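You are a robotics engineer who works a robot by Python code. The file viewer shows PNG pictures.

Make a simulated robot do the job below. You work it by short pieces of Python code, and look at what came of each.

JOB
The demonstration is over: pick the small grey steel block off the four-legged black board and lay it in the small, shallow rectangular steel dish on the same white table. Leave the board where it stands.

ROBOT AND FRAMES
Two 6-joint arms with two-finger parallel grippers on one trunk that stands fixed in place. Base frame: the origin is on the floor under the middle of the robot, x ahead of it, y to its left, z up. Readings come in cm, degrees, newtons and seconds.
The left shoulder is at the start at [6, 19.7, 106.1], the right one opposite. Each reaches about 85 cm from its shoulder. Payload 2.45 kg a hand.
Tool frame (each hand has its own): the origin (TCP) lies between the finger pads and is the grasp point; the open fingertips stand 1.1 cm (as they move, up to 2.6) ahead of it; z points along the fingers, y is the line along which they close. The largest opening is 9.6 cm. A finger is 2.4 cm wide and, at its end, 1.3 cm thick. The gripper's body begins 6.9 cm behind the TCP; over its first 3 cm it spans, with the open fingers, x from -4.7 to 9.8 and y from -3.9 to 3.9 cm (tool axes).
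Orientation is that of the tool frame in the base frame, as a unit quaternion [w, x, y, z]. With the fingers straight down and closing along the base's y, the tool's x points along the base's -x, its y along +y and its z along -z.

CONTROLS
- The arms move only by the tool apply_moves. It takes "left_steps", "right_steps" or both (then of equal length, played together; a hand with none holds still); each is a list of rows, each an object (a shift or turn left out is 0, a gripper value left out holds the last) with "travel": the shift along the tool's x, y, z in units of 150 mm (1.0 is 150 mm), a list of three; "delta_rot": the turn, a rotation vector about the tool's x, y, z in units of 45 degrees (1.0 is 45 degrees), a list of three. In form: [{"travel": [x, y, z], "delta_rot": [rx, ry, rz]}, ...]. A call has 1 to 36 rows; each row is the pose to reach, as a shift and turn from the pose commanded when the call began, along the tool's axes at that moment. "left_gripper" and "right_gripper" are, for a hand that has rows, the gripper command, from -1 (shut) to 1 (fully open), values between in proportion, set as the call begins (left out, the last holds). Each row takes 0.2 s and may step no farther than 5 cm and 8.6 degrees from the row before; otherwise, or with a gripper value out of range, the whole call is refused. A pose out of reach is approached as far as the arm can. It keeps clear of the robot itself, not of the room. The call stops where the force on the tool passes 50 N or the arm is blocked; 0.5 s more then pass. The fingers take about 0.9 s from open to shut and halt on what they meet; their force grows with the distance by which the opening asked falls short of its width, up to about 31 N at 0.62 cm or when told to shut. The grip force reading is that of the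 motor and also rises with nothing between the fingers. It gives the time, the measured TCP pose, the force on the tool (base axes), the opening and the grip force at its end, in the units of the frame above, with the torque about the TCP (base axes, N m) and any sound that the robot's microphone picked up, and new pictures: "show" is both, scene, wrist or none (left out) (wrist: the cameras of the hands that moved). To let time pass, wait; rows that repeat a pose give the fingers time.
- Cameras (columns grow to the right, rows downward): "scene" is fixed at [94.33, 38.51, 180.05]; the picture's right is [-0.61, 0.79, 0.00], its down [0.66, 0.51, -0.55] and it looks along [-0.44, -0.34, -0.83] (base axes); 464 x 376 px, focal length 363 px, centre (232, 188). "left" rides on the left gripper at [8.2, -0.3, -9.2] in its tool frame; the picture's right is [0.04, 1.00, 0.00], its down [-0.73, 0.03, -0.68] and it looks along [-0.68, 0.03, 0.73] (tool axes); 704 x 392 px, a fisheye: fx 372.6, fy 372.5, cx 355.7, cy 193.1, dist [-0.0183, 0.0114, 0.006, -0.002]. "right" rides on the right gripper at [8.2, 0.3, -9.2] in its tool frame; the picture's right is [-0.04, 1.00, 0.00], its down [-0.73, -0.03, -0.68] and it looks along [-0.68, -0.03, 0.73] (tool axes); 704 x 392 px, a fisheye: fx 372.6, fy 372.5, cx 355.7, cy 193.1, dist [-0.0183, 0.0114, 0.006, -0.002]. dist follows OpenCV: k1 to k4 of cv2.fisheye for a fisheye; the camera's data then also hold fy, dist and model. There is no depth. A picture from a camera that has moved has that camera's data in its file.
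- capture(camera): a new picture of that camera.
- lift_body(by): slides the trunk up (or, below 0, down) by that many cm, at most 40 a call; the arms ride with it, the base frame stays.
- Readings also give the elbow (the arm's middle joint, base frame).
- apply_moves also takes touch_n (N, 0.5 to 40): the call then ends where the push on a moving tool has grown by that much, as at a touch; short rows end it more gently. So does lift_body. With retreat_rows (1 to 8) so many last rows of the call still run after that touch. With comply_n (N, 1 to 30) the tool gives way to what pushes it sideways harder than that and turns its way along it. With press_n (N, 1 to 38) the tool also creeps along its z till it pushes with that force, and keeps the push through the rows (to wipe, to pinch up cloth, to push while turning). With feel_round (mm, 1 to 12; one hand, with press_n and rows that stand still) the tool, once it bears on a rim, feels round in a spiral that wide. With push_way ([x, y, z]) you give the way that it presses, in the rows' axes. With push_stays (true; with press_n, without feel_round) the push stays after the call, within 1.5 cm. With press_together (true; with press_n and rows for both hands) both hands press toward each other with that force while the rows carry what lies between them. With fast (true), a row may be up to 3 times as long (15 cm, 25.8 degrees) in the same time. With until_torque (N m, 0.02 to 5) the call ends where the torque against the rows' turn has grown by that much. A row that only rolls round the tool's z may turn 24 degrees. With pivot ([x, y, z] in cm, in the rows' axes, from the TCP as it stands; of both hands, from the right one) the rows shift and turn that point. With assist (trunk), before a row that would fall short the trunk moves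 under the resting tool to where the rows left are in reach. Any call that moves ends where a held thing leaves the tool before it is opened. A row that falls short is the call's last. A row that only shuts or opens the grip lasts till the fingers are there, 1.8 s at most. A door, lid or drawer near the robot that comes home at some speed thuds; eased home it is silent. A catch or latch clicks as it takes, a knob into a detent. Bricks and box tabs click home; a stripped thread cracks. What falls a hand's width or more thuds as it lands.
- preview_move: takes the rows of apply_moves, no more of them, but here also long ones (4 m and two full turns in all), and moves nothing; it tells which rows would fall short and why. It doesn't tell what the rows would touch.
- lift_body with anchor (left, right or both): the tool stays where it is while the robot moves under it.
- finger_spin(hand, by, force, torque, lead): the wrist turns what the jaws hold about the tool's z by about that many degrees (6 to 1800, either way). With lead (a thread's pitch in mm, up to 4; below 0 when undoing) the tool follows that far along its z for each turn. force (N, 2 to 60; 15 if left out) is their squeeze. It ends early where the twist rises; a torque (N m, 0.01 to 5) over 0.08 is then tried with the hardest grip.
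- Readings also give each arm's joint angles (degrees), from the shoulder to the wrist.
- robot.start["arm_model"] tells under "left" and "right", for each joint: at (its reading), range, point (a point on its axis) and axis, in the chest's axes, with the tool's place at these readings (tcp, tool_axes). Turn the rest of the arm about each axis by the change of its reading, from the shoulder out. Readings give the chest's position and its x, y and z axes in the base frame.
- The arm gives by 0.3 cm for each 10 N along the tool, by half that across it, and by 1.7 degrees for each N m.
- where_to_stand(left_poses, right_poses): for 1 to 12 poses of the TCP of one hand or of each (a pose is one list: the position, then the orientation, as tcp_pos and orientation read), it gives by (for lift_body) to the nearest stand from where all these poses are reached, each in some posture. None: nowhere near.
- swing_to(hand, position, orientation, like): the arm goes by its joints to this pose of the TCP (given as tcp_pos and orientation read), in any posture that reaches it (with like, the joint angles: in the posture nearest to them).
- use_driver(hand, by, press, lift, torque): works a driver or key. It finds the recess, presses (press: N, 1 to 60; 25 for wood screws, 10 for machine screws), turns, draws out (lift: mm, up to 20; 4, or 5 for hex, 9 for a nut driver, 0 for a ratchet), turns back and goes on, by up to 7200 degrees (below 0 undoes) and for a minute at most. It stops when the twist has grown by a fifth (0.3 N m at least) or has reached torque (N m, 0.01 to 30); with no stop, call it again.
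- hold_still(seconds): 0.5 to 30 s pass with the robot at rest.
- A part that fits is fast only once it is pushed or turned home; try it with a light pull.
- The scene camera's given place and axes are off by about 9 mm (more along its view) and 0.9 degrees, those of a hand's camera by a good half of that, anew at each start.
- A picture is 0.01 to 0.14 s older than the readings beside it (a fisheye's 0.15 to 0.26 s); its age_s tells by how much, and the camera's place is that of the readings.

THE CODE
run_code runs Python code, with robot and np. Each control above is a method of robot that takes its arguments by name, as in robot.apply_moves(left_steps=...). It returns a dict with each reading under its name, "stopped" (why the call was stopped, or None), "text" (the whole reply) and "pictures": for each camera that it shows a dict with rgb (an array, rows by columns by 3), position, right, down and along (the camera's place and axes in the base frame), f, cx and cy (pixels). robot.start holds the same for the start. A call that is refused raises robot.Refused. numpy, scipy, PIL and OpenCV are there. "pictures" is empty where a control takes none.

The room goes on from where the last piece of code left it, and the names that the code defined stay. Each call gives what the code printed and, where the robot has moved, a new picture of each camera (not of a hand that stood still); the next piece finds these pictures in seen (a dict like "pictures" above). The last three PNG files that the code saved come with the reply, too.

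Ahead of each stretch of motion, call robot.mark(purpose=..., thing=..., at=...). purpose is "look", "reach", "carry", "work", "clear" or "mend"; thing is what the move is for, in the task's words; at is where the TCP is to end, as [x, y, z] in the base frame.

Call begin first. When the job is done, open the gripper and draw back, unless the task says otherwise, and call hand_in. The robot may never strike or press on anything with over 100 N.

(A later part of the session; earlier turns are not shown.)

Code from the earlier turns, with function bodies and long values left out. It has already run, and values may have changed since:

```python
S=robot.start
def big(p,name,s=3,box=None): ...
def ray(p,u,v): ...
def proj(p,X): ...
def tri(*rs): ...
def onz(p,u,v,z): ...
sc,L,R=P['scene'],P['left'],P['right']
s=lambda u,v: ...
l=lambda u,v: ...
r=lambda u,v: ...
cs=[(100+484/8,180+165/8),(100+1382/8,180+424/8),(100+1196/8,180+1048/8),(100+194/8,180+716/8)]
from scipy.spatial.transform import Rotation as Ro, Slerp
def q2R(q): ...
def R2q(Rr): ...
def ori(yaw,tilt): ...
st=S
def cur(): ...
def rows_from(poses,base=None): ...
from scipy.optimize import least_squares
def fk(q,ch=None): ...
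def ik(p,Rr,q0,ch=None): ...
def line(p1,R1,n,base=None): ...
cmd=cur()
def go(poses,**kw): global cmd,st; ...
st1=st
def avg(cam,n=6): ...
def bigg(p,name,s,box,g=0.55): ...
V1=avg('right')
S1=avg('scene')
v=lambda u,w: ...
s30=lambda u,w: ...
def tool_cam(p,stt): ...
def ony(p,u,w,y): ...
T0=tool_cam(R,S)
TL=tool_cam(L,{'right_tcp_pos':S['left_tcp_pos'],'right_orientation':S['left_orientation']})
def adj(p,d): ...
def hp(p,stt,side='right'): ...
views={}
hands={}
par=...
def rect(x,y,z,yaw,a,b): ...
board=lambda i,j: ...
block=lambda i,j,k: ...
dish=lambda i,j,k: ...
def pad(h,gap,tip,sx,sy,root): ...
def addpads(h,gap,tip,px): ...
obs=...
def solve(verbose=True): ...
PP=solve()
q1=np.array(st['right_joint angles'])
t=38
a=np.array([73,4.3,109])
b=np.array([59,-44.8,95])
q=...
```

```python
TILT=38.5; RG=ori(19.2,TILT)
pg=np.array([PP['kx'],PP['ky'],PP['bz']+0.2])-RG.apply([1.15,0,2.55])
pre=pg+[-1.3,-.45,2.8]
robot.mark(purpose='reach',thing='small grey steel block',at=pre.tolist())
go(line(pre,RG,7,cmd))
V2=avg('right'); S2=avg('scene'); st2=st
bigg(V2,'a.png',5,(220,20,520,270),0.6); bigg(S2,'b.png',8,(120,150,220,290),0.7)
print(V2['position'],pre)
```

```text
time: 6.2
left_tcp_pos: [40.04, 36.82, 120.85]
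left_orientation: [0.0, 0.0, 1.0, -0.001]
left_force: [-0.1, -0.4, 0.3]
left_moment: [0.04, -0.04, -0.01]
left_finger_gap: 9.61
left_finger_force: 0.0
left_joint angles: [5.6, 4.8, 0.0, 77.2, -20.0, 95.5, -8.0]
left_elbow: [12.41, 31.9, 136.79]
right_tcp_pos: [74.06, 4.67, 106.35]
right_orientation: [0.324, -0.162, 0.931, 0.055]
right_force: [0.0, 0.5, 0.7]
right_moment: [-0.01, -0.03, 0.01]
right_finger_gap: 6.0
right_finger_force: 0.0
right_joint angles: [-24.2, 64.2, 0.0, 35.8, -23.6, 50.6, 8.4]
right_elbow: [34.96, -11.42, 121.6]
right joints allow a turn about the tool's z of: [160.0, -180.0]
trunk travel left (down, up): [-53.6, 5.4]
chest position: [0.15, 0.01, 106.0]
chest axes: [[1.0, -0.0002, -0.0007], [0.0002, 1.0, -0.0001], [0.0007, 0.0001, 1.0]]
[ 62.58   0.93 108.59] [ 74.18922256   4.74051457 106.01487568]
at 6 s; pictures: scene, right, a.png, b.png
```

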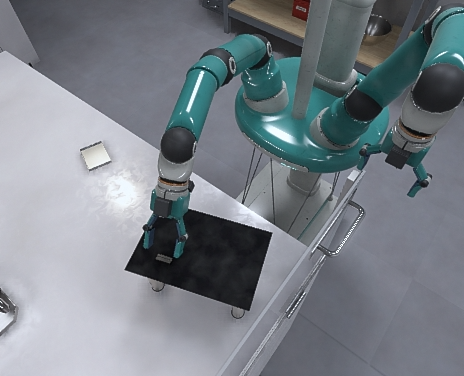

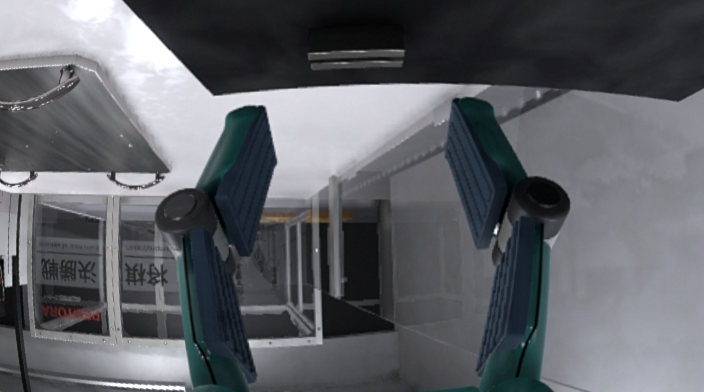

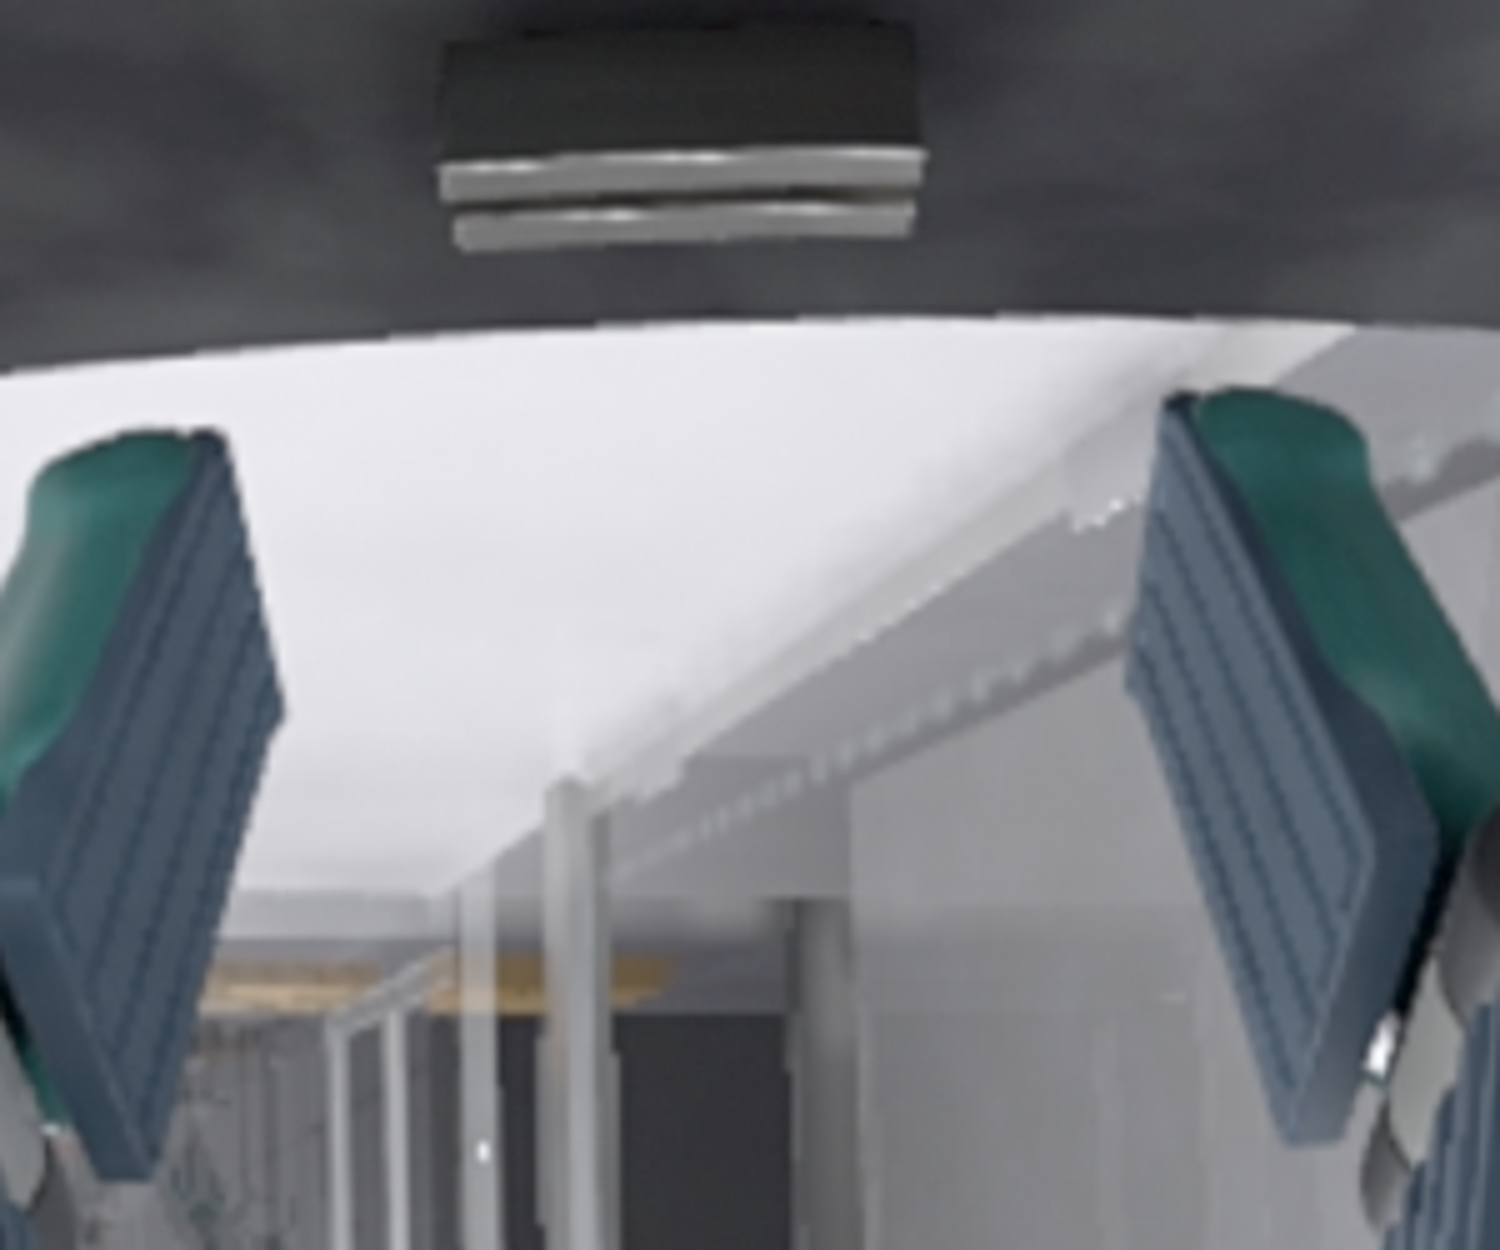

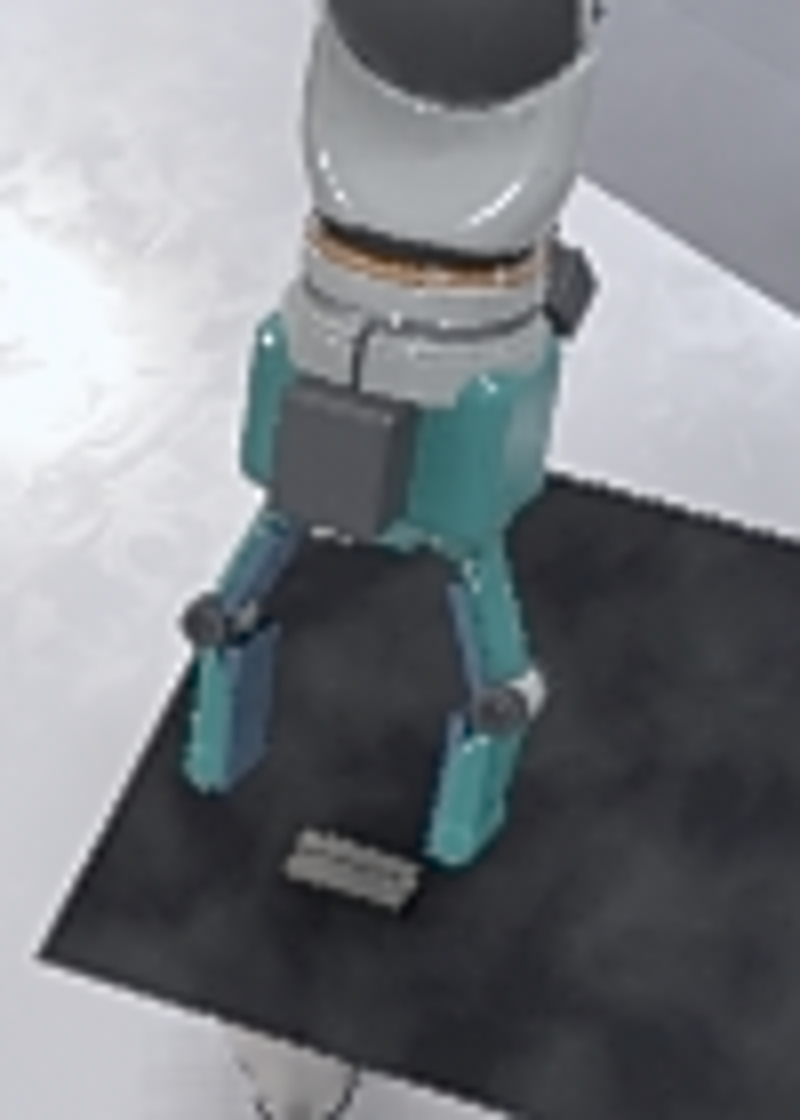

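```python
views['R2'],hands['R2']=hp(V2,st2)
print(hands['R2'][0], st2['right_tcp_pos'], fk(st2['right_joint angles'])[0][-1], (RG.inv()*hands['R2'][1]).as_rotvec(degrees=True))
for f,a,s_ in [(block(-1,-1,1),(439,165),.7),(block(-1,1,1),(927,150),.7),(block(1,1,1),(910,236),.7),(block(1,-1,1),(457,251),.7),(block(-1,-1,0),(446,42),1),(block(-1,1,0),(912,26),1)]:
    obs.append(('R2',f,np.array(a)/5+[220,20],s_))
obs+=[('R2',board(1,-1),(213,95.5),1),('R2',board(1,1),(679,101),1.5)]
addpads('R2',6.0,'tip60',np.array([((226,432),(1164,398)),((287,712),(1125,684)),((40,885),(1378,842)),((152,1180),(1288,1145))])/5+[220,20])
obs+=[('S',pad('R2',6,'tip60',-1,-1,0),(120+222/8,150+795/8),1),('S',pad('R2',6,'tip60',1,-1,0),(120+266/8,150+752/8),1),('S',pad('R2',6,'tip60',-1,1,0),(120+423/8,150+853/8),1)]
PP=solve()
```

```text
[ 74.08606534   4.70130908 106.4069787 ] [74.06, 4.67, 106.35] [ 74.1233443    4.67516663 106.59267871] [-0.19004842  0.1477486  -0.47587879]
{'w': (1.14, 0.01), 'Lp': (4.22, 0.04), 'tip96': (1.06, 0.07), 'tip60': (2.2, 0.08), 'bx': (69.06, 0.11), 'by': (10.43, 0.08), 'bz': (100.37, 0.08), 'byaw': (19.2, 0.21), 'ba': (9.79, 0.08), 'bb': (14.85, 0.07), 'kx': (76.2, 0.1), 'ky': (5.4, 0.04), 'kyaw': (18.42, 0.58), 'ka': (0.69, 0.02), 'kb': (1.78, 0.02), 'kh': (1.15, 0.03), 'dx': (59.68, 0.19), 'dy': (-45.09, 0.13), 'dz': (84.91, 0.28), 'dyaw': (-21.93, 0.64), 'da': (3.75, 0.09), 'db': (4.91, 0.07), 'dh': (0.87, 0.25), 'R0': (-0.14, 0.03), 'R1': (0.3, 0.07), 'R2': (1.89, 0.07), 'R3': (-0.14, 0.15), 'R4': (0.13, 0.11), 'R5': (0.51, 0.11), 'L0': (0.23, 0.07), 'L1': (0.12, 0.09), 'L2': (0.4, 0.08), 'L3': (-0.01, 0.32), 'L4': (-0.48, 0.27), 'L5': (-0.26, 0.2), 'S0': (0.41, 0.35), 'S1': (-0.33, 0.4), 'S2': (1.1, 0.24), 'S3': (0.77, 0.28), 'S4': (0.16, 0.22), 'S5':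 (0.15, 0.14)}
[('R0', [-2.2, 0.1]), ('R0', [1.4, -1.2]), ('R0', [-2.6, -1.5]), ('R0', [1.7, -2.0]), ('R0', [-0.8, -0.4]), ('R0', [-1.0, -0.4]), ('R0', [0.9, 0.9]), ('R0', [-1.2, 0.6]), ('L0', [-1.1, -0.7]), ('L0', [0.8, -0.4]), ('L0', [-1.6, -3.0]), ('L0', [2.2, -0.9]), ('L0', [2.1, 0.2]), ('L0', [-1.3, 0.1]), ('L0', [1.1, 1.3]), ('L0', [-1.5, 1.6]), ('R1', [-1.2, 0.8]), ('R1', [0.6, -0.4]), ('R1', [-1.3, -0.9]), ('R1', [1.5, -1.5]), ('R1', [2.8, -0.5]), ('R1', [-3.7, -0.7]), ('R1', [3.5, 1.6]), ('R1', [-3.3, 0.8]), ('S', [0.3, -0.1]), ('S', [-0.2, 0.1]), ('S', [-0.3, -0.2]), ('S', [0.5, -0.3]), ('R1', [0.1, 0.2]), ('R1', [-0.3, 0.3]), ('R0', [0.8, 1.6]), ('L0', [-1.1, 1.2]), ('R1', [0.0, 1.1]), ('S', [0.1, 0.1]), ('R1', [-0.6, 1.0]), ('S', [-0.5, 0.7]), ('R1', [-0.7, -0.6]), ('S', [-0.5, 1.3]), ('R1', [0.8, -0.7]), ('S', [-0.5, 0.7]), ('R1', [-0.9, -0.4]), ('R1', [0.1, 0.1]), ('S', [-0.3, 0.4]), ('S', [-0.2, 0.3]), ('S', [-0.2, -0.2]), ('S', [0.3, -0.4]), ('R0', [0.4, -0.5]), ('R0', [-0.2, 0.1]), ('R0', [0.4, 0.4]), ('R0', [-0.5, -0.1]), ('S', [-0.1, 0.1]), ('S', [-0.1, 0.2]), ('S', [0.2, -0.3]), ('S', [0.5, -0.4]), ('S', [0.0, -0.3]), ('S', [0.6, 0.2]), ('S', [-0.5, -0.7]), ('R2', [-0.3, -0.1]), ('R2', [0.4, -0.1]), ('R2', [-0.1, 0.1]), ('R2', [0.6, -0.1]), ('R2', [-1.0, -0.9]), ('R2', [0.7, -0.6]), ('R2', [-0.2, 0.7]), ('R2', [1.7, 0.8]), ('R2', [-0.5, 0.2]), ('R2', [1.3, -1.0]), ('R2', [-0.6, -0.1]), ('R2', [2.3, -1.3]), ('R2', [3.6, 1.3]), ('R2', [-2.9, -0.1]), ('R2', [4.4, 2.4]), ('R2', [-2.5, 1.4]), ('S', [0.9, -1.3]), ('S', [-0.1, -0.1]), ('S', [0.8, -0.7])]
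at 6 s; pictures: none, as the robot has not moved
```

```python
fw=np.array([np.cos(np.radians(19)),np.sin(np.radians(19)),0])
pg=np.array([PP['kx'],PP['ky'],PP['bz']+0.22])-0.1*fw-RG.apply([1.2,0,2.55])
off=hands['R2'][0]-cmd[0]; print(pg,off)
RG=ori(18.5,TILT)
robot.mark(purpose='reach',thing='small grey steel block',at=pg.tolist())
go(line(pg-off,RG,6,cmd),touch_n=4)
V3=avg('right'); S3=avg('scene'); st3=st
views['R3'],hands['R3']=hp(V3,st3); print(hands['R3'][0])
def camof(k): return adj(views[k],np.array([PP[k[0]+str(i)] for i in range(6)]))
for ijk in [(-1,-1,1),(-1,1,1),(1,1,1),(1,-1,1),(-1,-1,0),(-1,1,0)]: print(ijk,((proj(camof('R3'),block(*ijk)(PP))-[220,20])*5).round())
bigg(V3,'a.png',5,(220,20,520,270),0.6); bigg(S3,'b.png',8,(120,150,220,290),0.7)
```

```text
[ 75.49574852   5.15814769 103.33488538] [-0.10315722 -0.03920548  0.39210302]
time: 8.1
left_tcp_pos: [40.05, 36.81, 120.85]
left_orientation: [0.0, 0.0, 1.0, -0.001]
left_force: [-0.8, 1.1, 0.2]
left_moment: [-0.02, -0.02, -0.03]
left_finger_gap: 9.61
left_finger_force: 0.1
left_joint angles: [5.6, 4.8, 0.0, 77.2, -20.0, 95.6, -8.0]
left_elbow: [12.41, 31.9, 136.79]
right_tcp_pos: [75.63, 5.13, 103.1]
right_orientation: [0.327, -0.152, 0.931, 0.054]
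right_force: [-0.2, -0.2, 0.3]
right_moment: [0.03, -0.02, 0.01]
right_finger_gap: 6.0
right_finger_force: 0.1
right_joint angles: [-23.2, 69.3, 0.0, 31.6, -24.0, 49.0, 9.1]
right_elbow: [35.82, -10.48, 118.73]
right joints allow a turn about the tool's z of: [160.0, -180.0]
trunk travel left (down, up): [-53.6, 5.4]
chest position: [0.16, -0.0, 106.0]
chest axes: [[1.0, -0.0002, -0.0008], [0.0002, 1.0, 0.0], [0.0008, 0.0, 1.0]]
[ 75.54228231   5.14877009 103.12012879]
(-1, -1, 1) [396. 517.]
(-1, 1, 1) [1002.  492.]
(1, 1, 1) [973. 563.]
(1, -1, 1) [432. 585.]
(-1, -1, 0) [398. 341.]
(-1, 1, 0) [985. 317.]
at 8 s; pictures: scene, right, a.png, b.png
```

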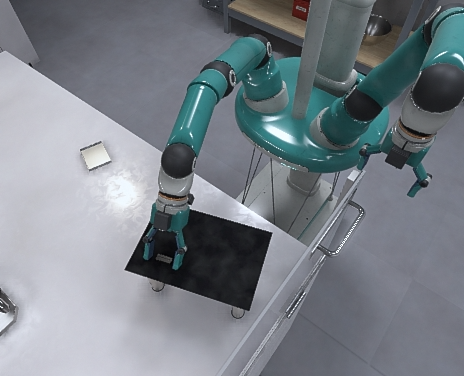

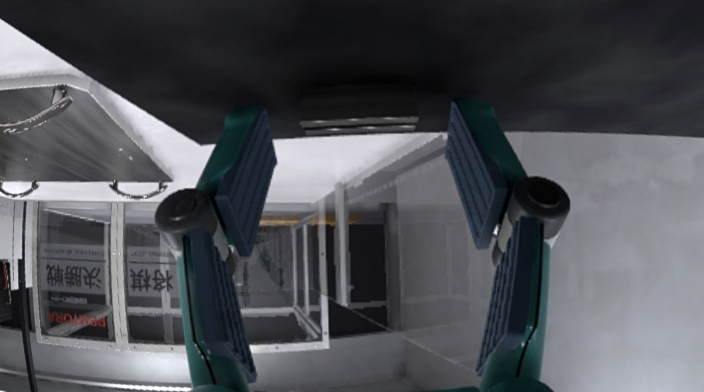

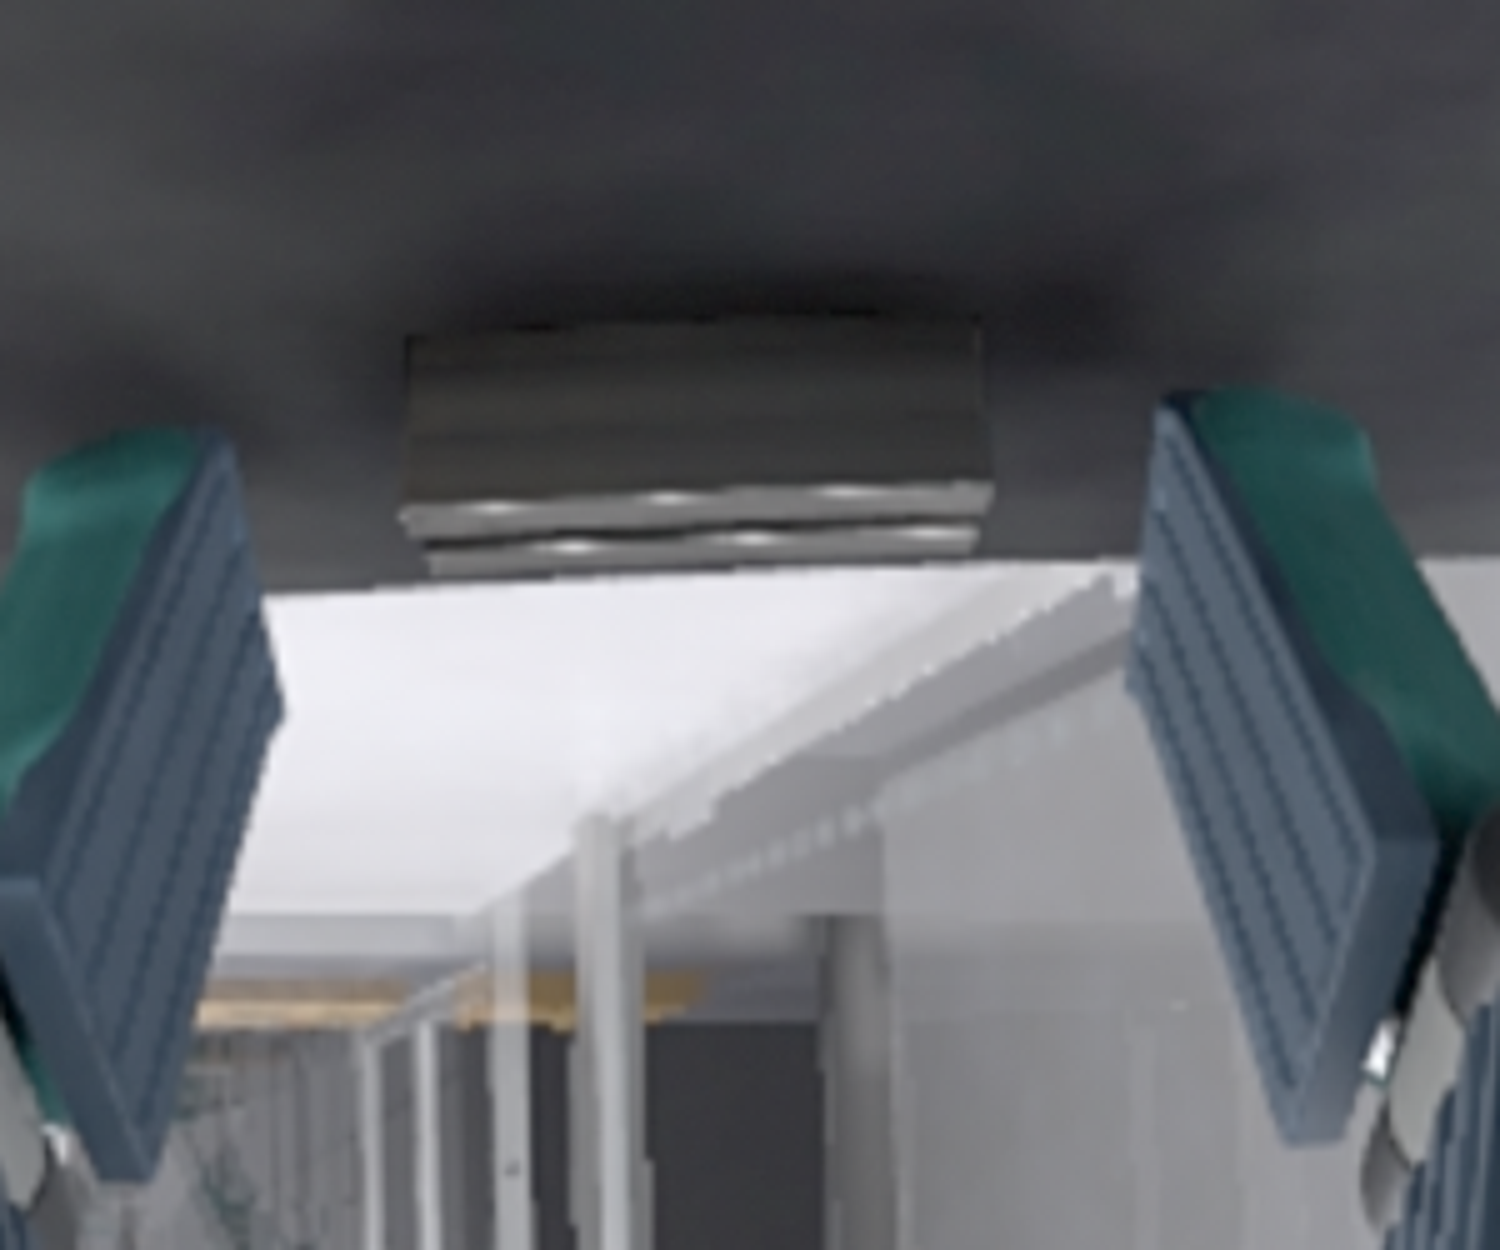

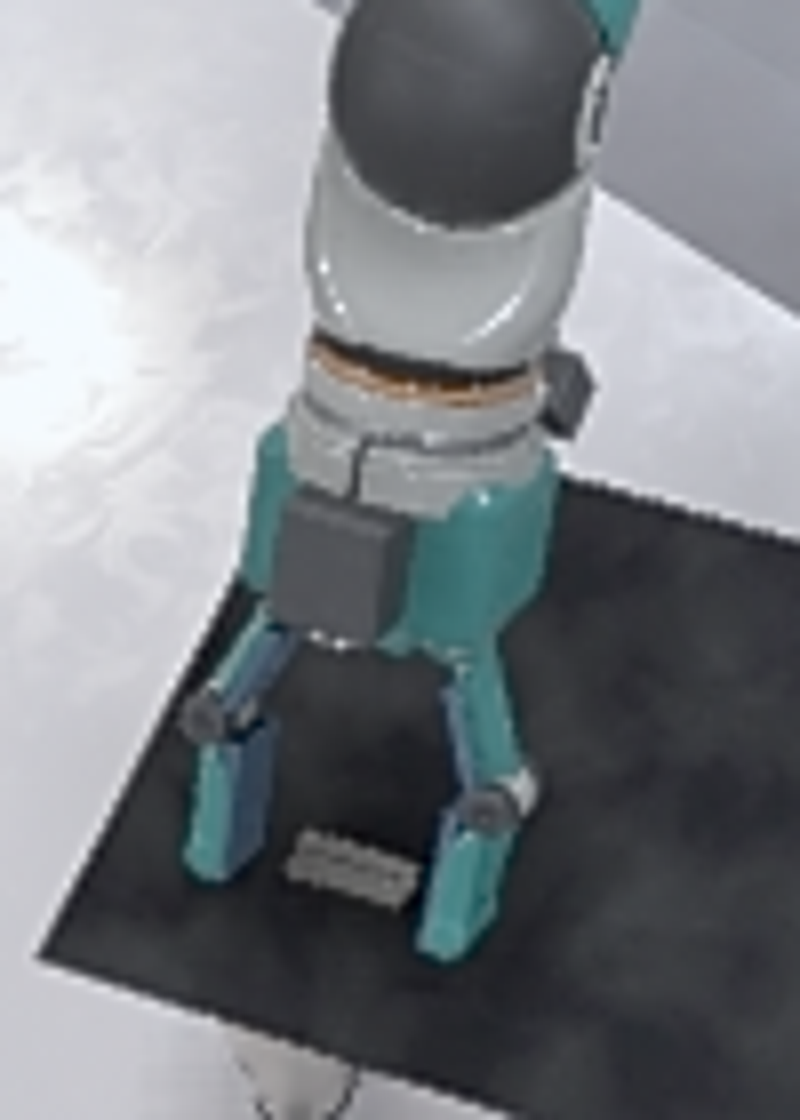

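```python
p=cmd[0]+[0,0,0.15]
go([(p,RG)]*3,right_gripper=-1)
V4=avg('right'); S4=avg('scene'); st4=st
views['R4'],hands['R4']=hp(V4,st4); print(hands['R4'][0])
bigg(V4,'a.png',5,(220,20,520,270),0.6); bigg(S4,'b.png',8,(120,150,220,290),0.7)
```

```text
time: 9.1
left_tcp_pos: [40.03, 36.82, 120.85]
left_orientation: [0.0, 0.0, 1.0, -0.001]
left_force: [-0.9, -0.3, 0.0]
left_mean force: [0.11, 0.07, 0.12]
left_moment: [-0.02, 0.01, -0.01]
left_finger_gap: 9.61
left_finger_force: 0.1
left_joint angles: [5.6, 4.8, 0.0, 77.2, -20.0, 95.5, -8.0]
left_elbow: [12.41, 31.9, 136.79]
right_tcp_pos: [75.5, 5.05, 103.12]
right_orientation: [0.327, -0.152, 0.931, 0.054]
right_force: [-0.6, 0.7, 1.0]
right_mean force: [-0.23, 0.05, 0.59]
right_moment: [0.01, 0.04, 0.0]
right_finger_gap: 3.62
right_finger_force: 30.7
right_joint angles: [-23.1, 69.7, 0.0, 30.6, -23.7, 49.6, 8.6]
right_elbow: [36.12, -10.54, 118.44]
right joints allow a turn about the tool's z of: [160.0, -180.0]
trunk travel left (down, up): [-53.6, 5.4]
chest position: [0.14, 0.01, 106.01]
chest axes: [[1.0, -0.0001, -0.0005], [0.0001, 1.0, -0.0001], [0.0005, 0.0001, 1.0]]
[ 75.47228231   5.07877009 103.17012879]
at 9 s; pictures: scene, right, a.png, b.png
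```

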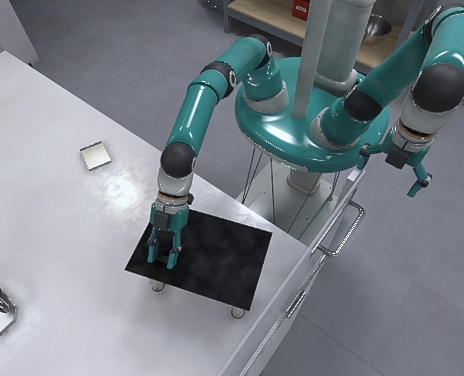

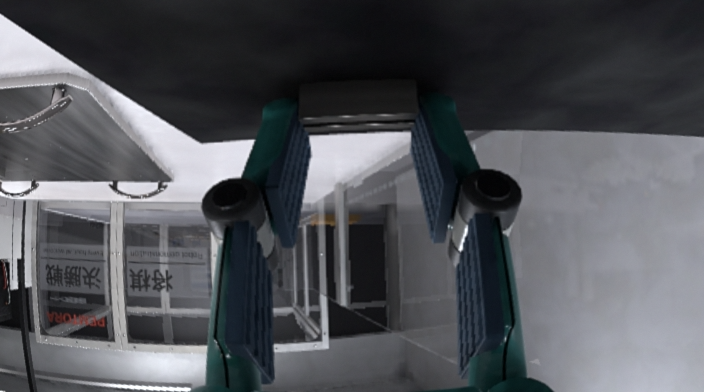

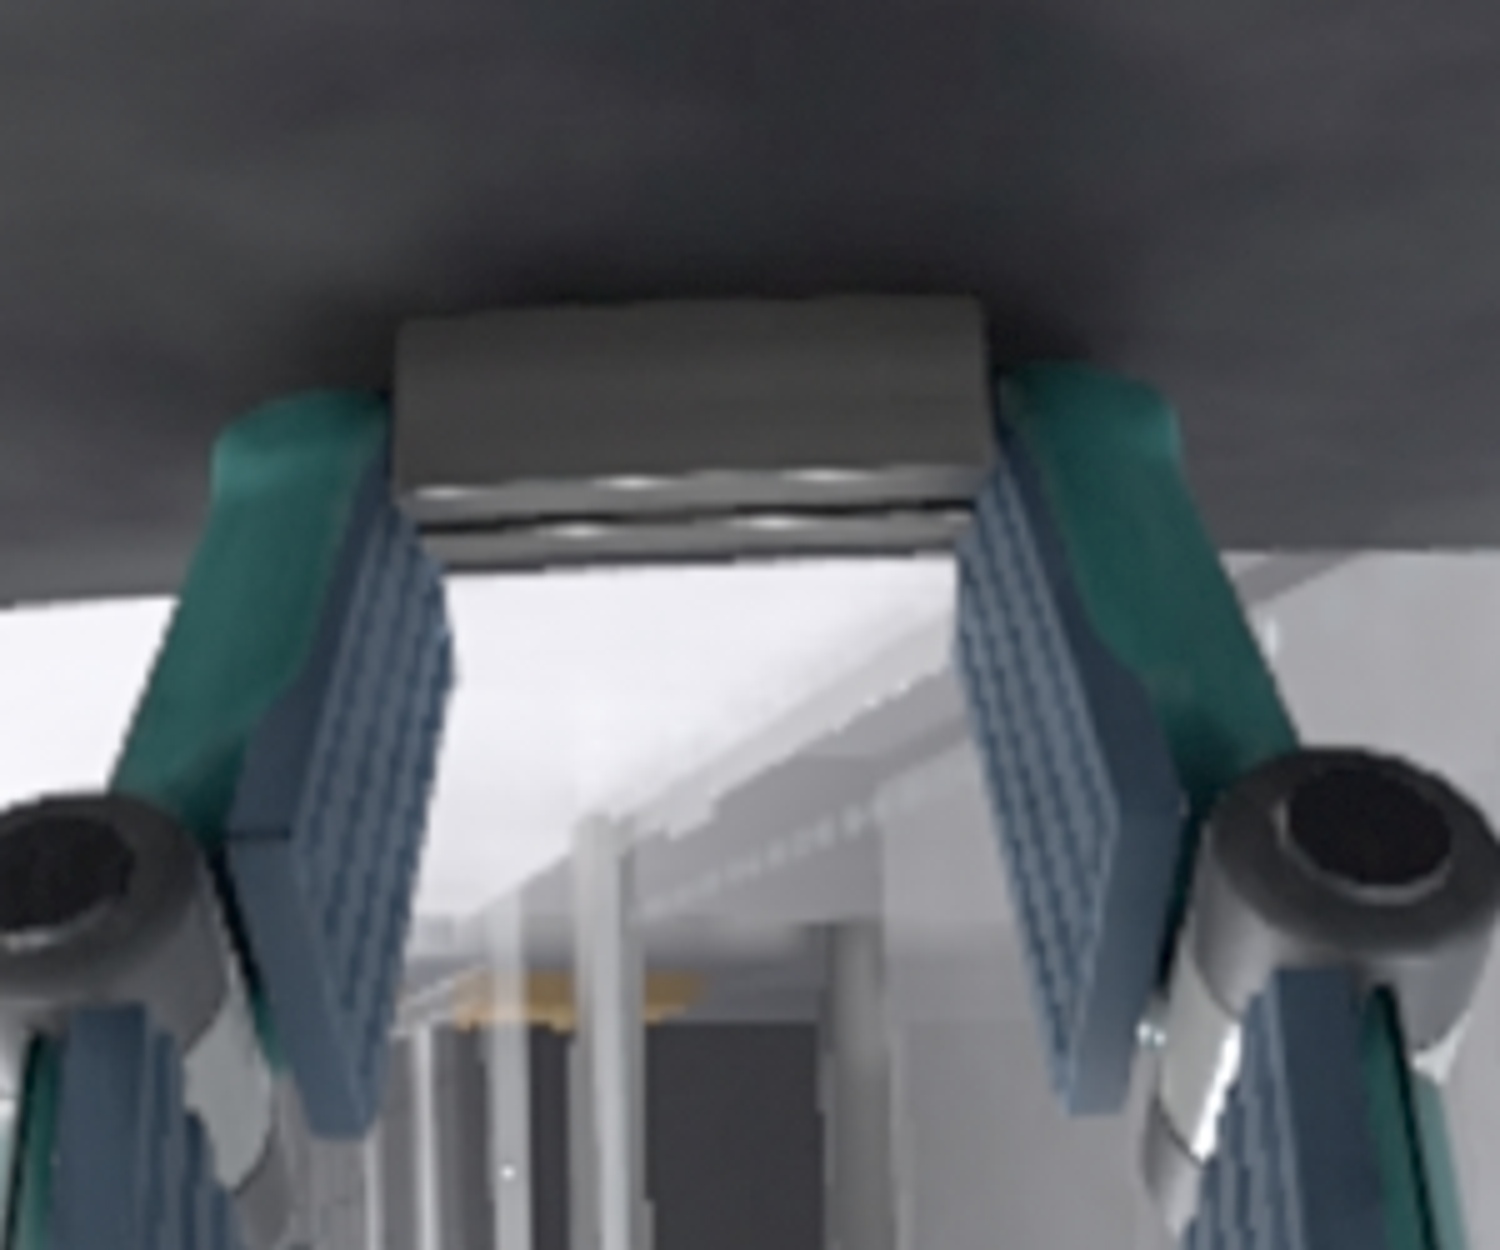

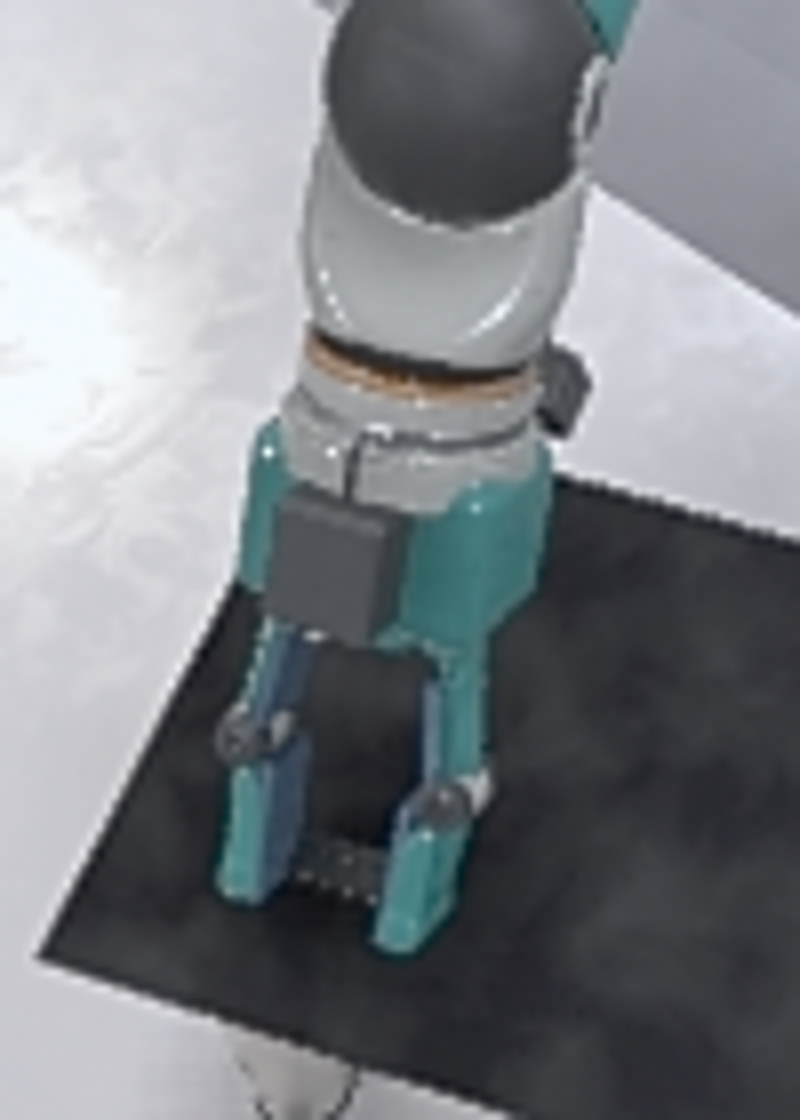

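```python
blk_tool=hands['R4'][1].inv().apply(np.array([PP['kx'],PP['ky'],PP['bz']])-hands['R4'][0]); print(blk_tool)
from scipy.special import comb
def carry(yaw,n=26):
    RD=ori(yaw,TILT); pd=np.array([PP['dx'],PP['dy'],PP['dz']+0.15])-RD.apply(blk_tool)
    a=cmd[0]; e=pd+[0,0,3]
    C=np.array([a,a+[-2.5,-.8,9],a+[-6,-8,10],[61,-36,110],e+[0,0,12],e]); k=len(C)-1
    U=np.linspace(0,1,1000); B=sum(comb(k,i)*(U**i*(1-U)**(k-i))[:,None]*C[i] for i in range(k+1))
    sL=np.r_[0,np.cumsum(np.linalg.norm(np.diff(B,axis=0),axis=1))]; out=[]
    for i in range(1,n+1):
        u=i/n; j=min(np.searchsorted(sL,(3*u*u-2*u**3)*sL[-1]),999); p=B[j]
        f=np.clip((p[1]-a[1])/(e[1]-a[1]),0,1); out.append((p,ori(18.5+(yaw-18.5)*f,TILT)))
    return out,pd,RD
for yaw in (-21.9,-12):
    poses,pd,RD=carry(yaw); q=np.array(st['right_joint angles'])
    for p,Rr in poses+[(pd,RD)]:
        q,c=ik(p,Rr,q); print(p.round(1),q)
    print(robot.preview_move(right_steps=rows_from(poses+[(pd,RD)],cmd))['text'])
```

```text
[1.12917748 0.07248527 2.68085385]
[ 75.5   5.2 103.4] [-23.3  69.9  -0.   30.3 -23.9  50.    8.8]
[ 75.3   5.1 104.2] [-23.5  68.8   0.   31.  -24.   50.4   9.1]
[ 74.9   4.7 105.4] [-23.9  66.8   0.   32.9 -24.3  50.7   9.7]
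[ 74.2   4.  106.8] [-24.1  63.5   0.   36.8 -25.1  50.3  11. ]
[ 73.4   2.6 108.2] [-23.9  58.9   0.   42.9 -26.5  49.   13.2]
[ 72.4   0.6 109.3] [-23.3  53.8   0.   50.1 -28.3  47.   15.9]
[ 71.4  -2.  109.9] [-22.1  48.9   0.   57.3 -30.4  45.   18.9]
[ 70.3  -4.8 110.3] [-20.6  44.3   0.   63.9 -32.6  43.   21.8]
[ 69.2  -8.  110.4] [-18.6  39.9  -0.   70.2 -34.9  41.   24.7]
[ 68.1 -11.3 110.3] [-16.2  36.    0.   75.7 -37.1  39.1  27.3]
[ 67.1 -14.7 110.1] [-13.6  32.5   0.   80.5 -39.1  37.4  29.5]
[ 66.  -18.3 109.6] [-10.5  29.3   0.   84.9 -41.1  35.6  31.5]
[ 65.  -21.9 108.9] [ -7.1  26.7  -0.   88.5 -42.8  33.7  33.1]
[ 64.  -25.4 108.1] [ -3.5  24.6  -0.   91.6 -44.4  31.8  34.5]
[ 63.1 -28.9 107.1] [  0.4  23.   -0.   94.  -46.   29.7  35.6]
[ 62.2 -32.1 106. ] [  4.3  22.1  -0.   96.  -47.5  27.5  36.6]
[ 61.4 -35.2 104.6] [  8.1  21.8   0.   97.4 -49.3  25.1  37.9]
[ 60.6 -38.  102.9] [ 11.9  22.1  -0.   98.5 -51.7  22.6  39.8]
[ 60.  -40.4 101.1] [ 15.3  23.   -0.   99.3 -55.1  20.   42.7]
[ 59.6 -42.3  99.1] [ 18.2  24.5  -0.  100.  -60.3  17.5  47.4]
[ 59.2 -43.6  96.9] [ 20.5  26.4  -0.  100.6 -67.7  15.3  54.5]
[ 59.  -44.4  94.9] [ 22.1  28.3  -0.  101.  -77.   13.6  63.4]
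[ 59.  -44.7  93.2] [ 23.2  30.1  -0.  101.3 -86.4  12.7  72.6]
[ 58.9 -44.8  91.9] [ 23.8  31.6  -0.  101.6 -94.5  12.3  80.5]
[ 58.9 -44.9  91.1] [ 24.2  32.5   0.  101.7 -99.8  12.1  85.7]
[ 58.9 -44.9  90.9] [  24.3   32.8    0.   101.7 -101.3   12.1   87.2]
[ 58.9 -44.9  87.9] [  25.5   36.4   -0.   101.8 -119.4   12.6  104.8]
every row is in reach
[ 75.5   5.2 103.4] [-23.3  69.9   0.   30.3 -23.8  50.    8.8]
[ 75.3   5.1 104.2] [-23.5  68.8   0.   31.  -23.9  50.4   9. ]
[ 74.9   4.7 105.4] [-23.8  66.8  -0.   32.9 -24.2  50.6   9.6]
[ 74.2   4.  106.8] [-24.   63.4   0.   36.8 -24.9  50.2  10.6]
[ 73.4   2.6 108.2] [-23.8  58.9   0.   42.9 -26.   48.9  12.4]
[ 72.4   0.6 109.3] [-23.   53.7   0.   50.2 -27.4  46.8  14.4]
[ 71.4  -2.  109.9] [-21.8  48.8   0.   57.3 -29.   44.6  16.5]
[ 70.3  -4.9 110.3] [-20.1  44.    0.   64.1 -30.6  42.4  18.4]
[ 69.2  -8.  110.4] [-17.9  39.6   0.   70.2 -32.1  40.2  19.9]
[ 68.1 -11.4 110.3] [-15.4  35.6  -0.   75.8 -33.4  38.1  21.1]
[ 67.1 -14.8 110.1] [-12.5  32.   -0.   80.7 -34.5  36.   21.8]
[ 66.  -18.3 109.6] [ -9.2  28.9  -0.   84.9 -35.2  33.9  21.9]
[ 65.  -21.9 108.9] [ -5.6  26.2  -0.   88.4 -35.7  31.7  21.6]
[ 64.  -25.4 108.1] [ -1.7  24.1   0.   91.4 -35.7  29.5  20.6]
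[ 63.1 -28.9 107.1] [  2.5  22.5  -0.   93.7 -35.4  27.2  19.2]
[ 62.2 -32.2 106. ] [  6.6  21.6   0.   95.5 -34.7  24.8  17.3]
[ 61.4 -35.3 104.6] [ 10.7  21.3   0.   96.8 -33.8  22.2  15.3]
[ 60.6 -38.1 102.9] [ 14.6  21.7  -0.   97.7 -32.8  19.5  13.2]
[ 60.  -40.5 101.1] [ 18.2  22.6  -0.   98.3 -32.3  16.7  11.6]
[ 59.5 -42.4  99.1] [ 21.2  24.1   0.   98.9 -32.6  13.7  11. ]
[ 59.2 -43.7  96.9] [ 23.5  26.   -0.   99.3 -34.8  10.8  12.4]
[ 59.  -44.5  94.9] [ 25.2  28.    0.   99.7 -39.7   8.2  16.7]
[ 58.9 -44.8  93.2] [ 26.2  29.7  -0.  100.  -48.    6.2  24.6]
[ 58.9 -45.   91.9] [ 26.9  31.2  -0.  100.2 -59.8   4.8  36. ]
[ 58.9 -45.   91.1] [ 27.3  32.1  -0.  100.4 -70.9   4.1  46.9]
[ 58.9 -45.   90.9] [ 27.4  32.4   0.  100.4 -74.8   4.   50.8]
[ 58.9 -45.   87.9] [  28.5   36.     0.   100.5 -131.8    4.   107.1]
every row is in reach
at 9 s; pictures: scene
```

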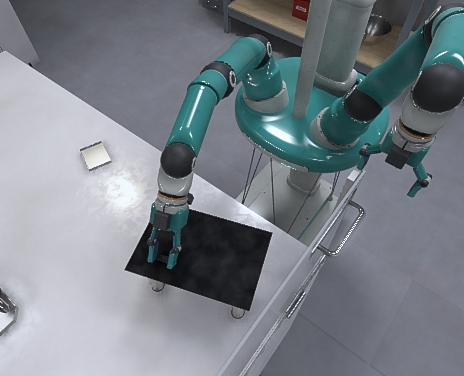

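```python
poses,pd,RD=carry(-21.9)
robot.mark(purpose='carry',thing='small grey steel block',at=poses[-1][0].tolist())
go(poses)
V5=avg('right'); S5=avg('scene'); st5=st
views['R5'],hands['R5']=hp(V5,st5); print(hands['R5'][0],cmd[0])
for ijk in [(1,-1,1),(1,1,1),(1,-1,0),(1,1,0),(-1,-1,1),(-1,1,1)]: print(ijk,(proj(camof('R5'),dish(*ijk)(PP))).round(1))
bigg(V5,'a.png',4,(150,0,560,200),0.8); bigg(S5,'b.png',8,(60,70,190,190),0.8)
```

```text
time: 12.0
left_tcp_pos: [40.02, 36.87, 120.88]
left_orientation: [0.0, 0.0, 1.0, -0.001]
left_force: [0.5, 0.2, 0.0]
left_moment: [-0.03, 0.01, 0.01]
left_finger_gap: 9.61
left_finger_force: 0.0
left_joint angles: [5.6, 4.8, 0.0, 77.1, -20.0, 95.7, -8.0]
left_elbow: [12.41, 31.9, 136.79]
right_tcp_pos: [65.79, -17.94, 109.75]
right_orientation: [0.332, -0.004, 0.943, 0.002]
right_force: [-0.4, 0.0, -0.2]
right_moment: [0.0, 0.0, 0.0]
right_finger_gap: 0.0
right_finger_force: 25.7
right_joint angles: [-10.8, 28.6, 0.0, 85.6, -40.5, 35.2, 30.5]
right_elbow: [24.77, -25.9, 133.37]
right joints allow a turn about the tool's z of: [140.0, -200.0]
trunk travel left (down, up): [-53.6, 5.4]
chest position: [0.16, 0.03, 106.0]
chest axes: [[1.0, 0.0, -0.0008], [0.0, 1.0, -0.0003], [0.0008, 0.0003, 1.0]]
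heard: thud
stopped in row 12 (right hand): the held thing left the tool; the commanded pose is now the measured one
[ 65.72859155 -17.93491167 109.7980356 ] [ 65.79 -17.94 109.75]
(1, -1, 1) [-57.7 -95.5]
(1, 1, 1) [  32.2 -114.2]
(1, -1, 0) [ -52.8 -102.3]
(1, 1, 0) [  36.7 -120.7]
(-1, -1, 1) [ -93.6 -163.4]
(-1, 1, 1) [   7.7 -195. ]
at 12 s; pictures: scene, right, a.png, b.png
```

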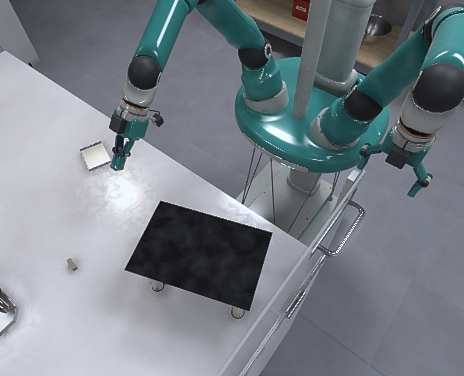

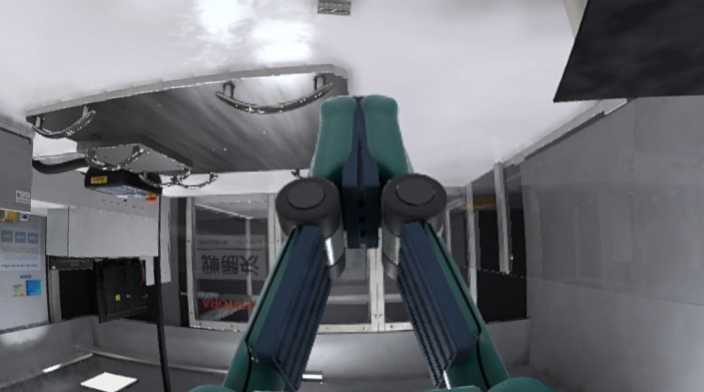

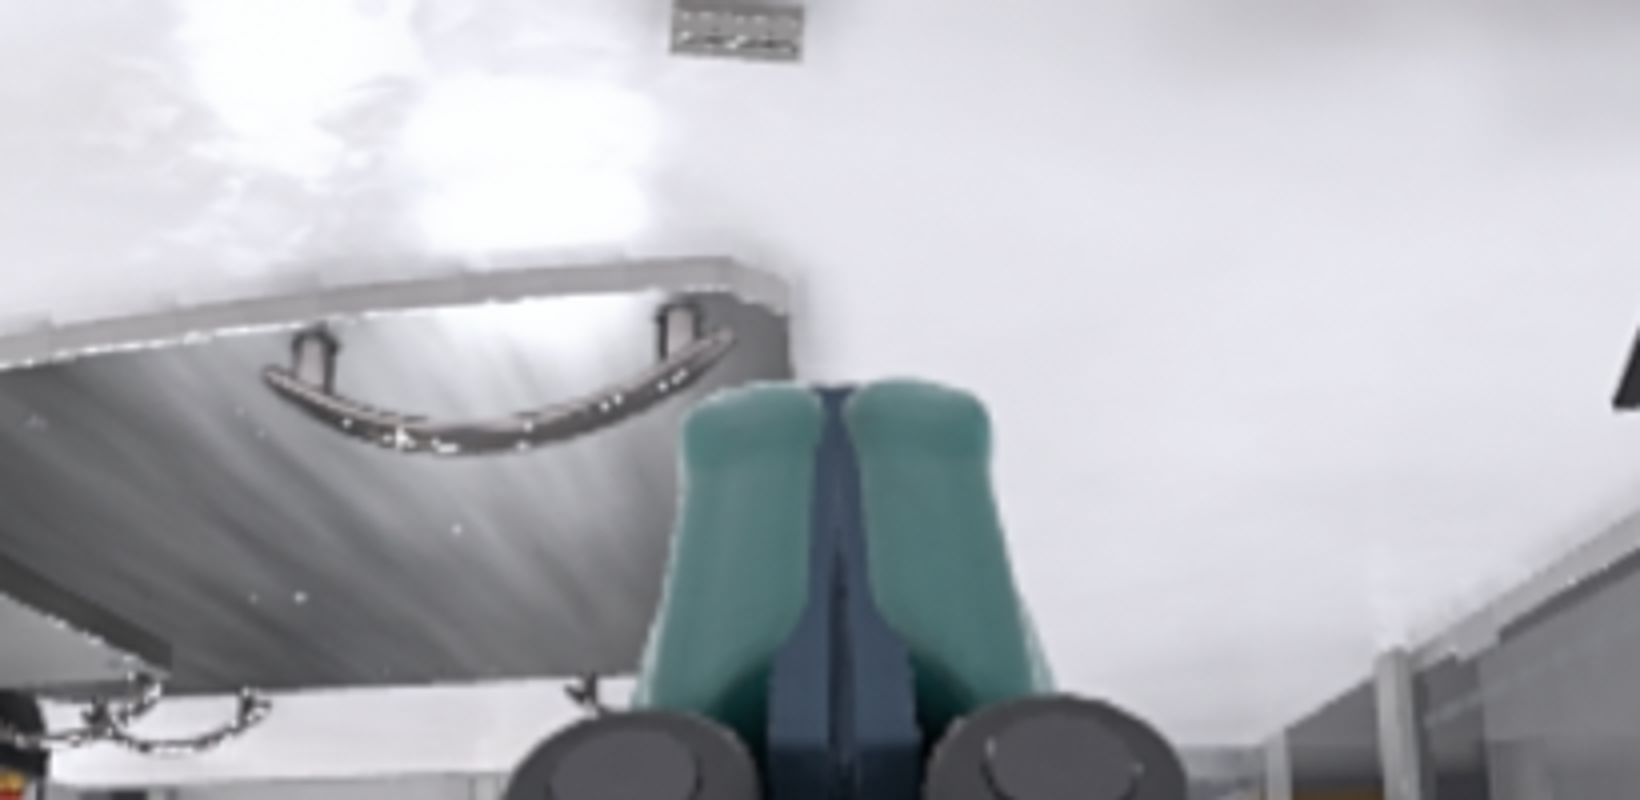

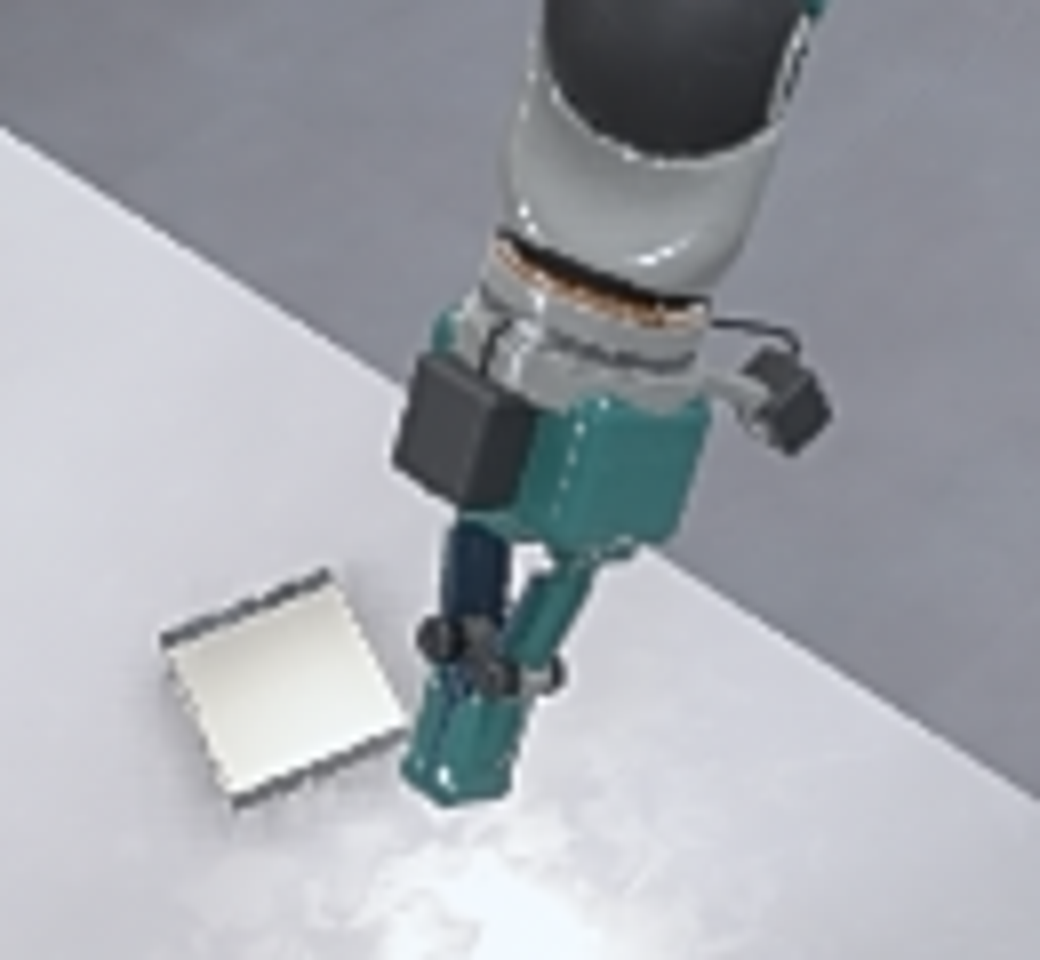

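```python
bigg(V5,'a.png',20,(305,0,365,30),1); bigg(S5,'b.png',30,(56,250,88,280),1); big(S5,'c.png',3)
cS=camof('S'); c5=camof('R5')
print(tri(ray(cS,71.5,264.5),ray(c5,334,8)), onz(cS,71.5,264.5,85.6), onz(c5,334,9,86.05))
print('tray',onz(c5,150+730/4,258/4,84.9),onz(c5,150,335/4,84.9))
d=np.abs(S5['rgb']-S1['rgb']).mean(2); print(d[235:330,120:280].max(), (d[235:330,120:280]>40).sum())
```

```text
(array([ 89.3 , -20.01,  86.09]), [0.14, 0.14]) [ 89.2334741  -20.15227342  85.6       ] [ 89.67797979 -20.14368461  86.05      ]
tray [105.2351661  -21.48906456  84.9       ] [104.68349938 -52.15093258  84.9       ]
120.8888888888889 88
at 12 s; pictures: a.png, b.png, c.png
```

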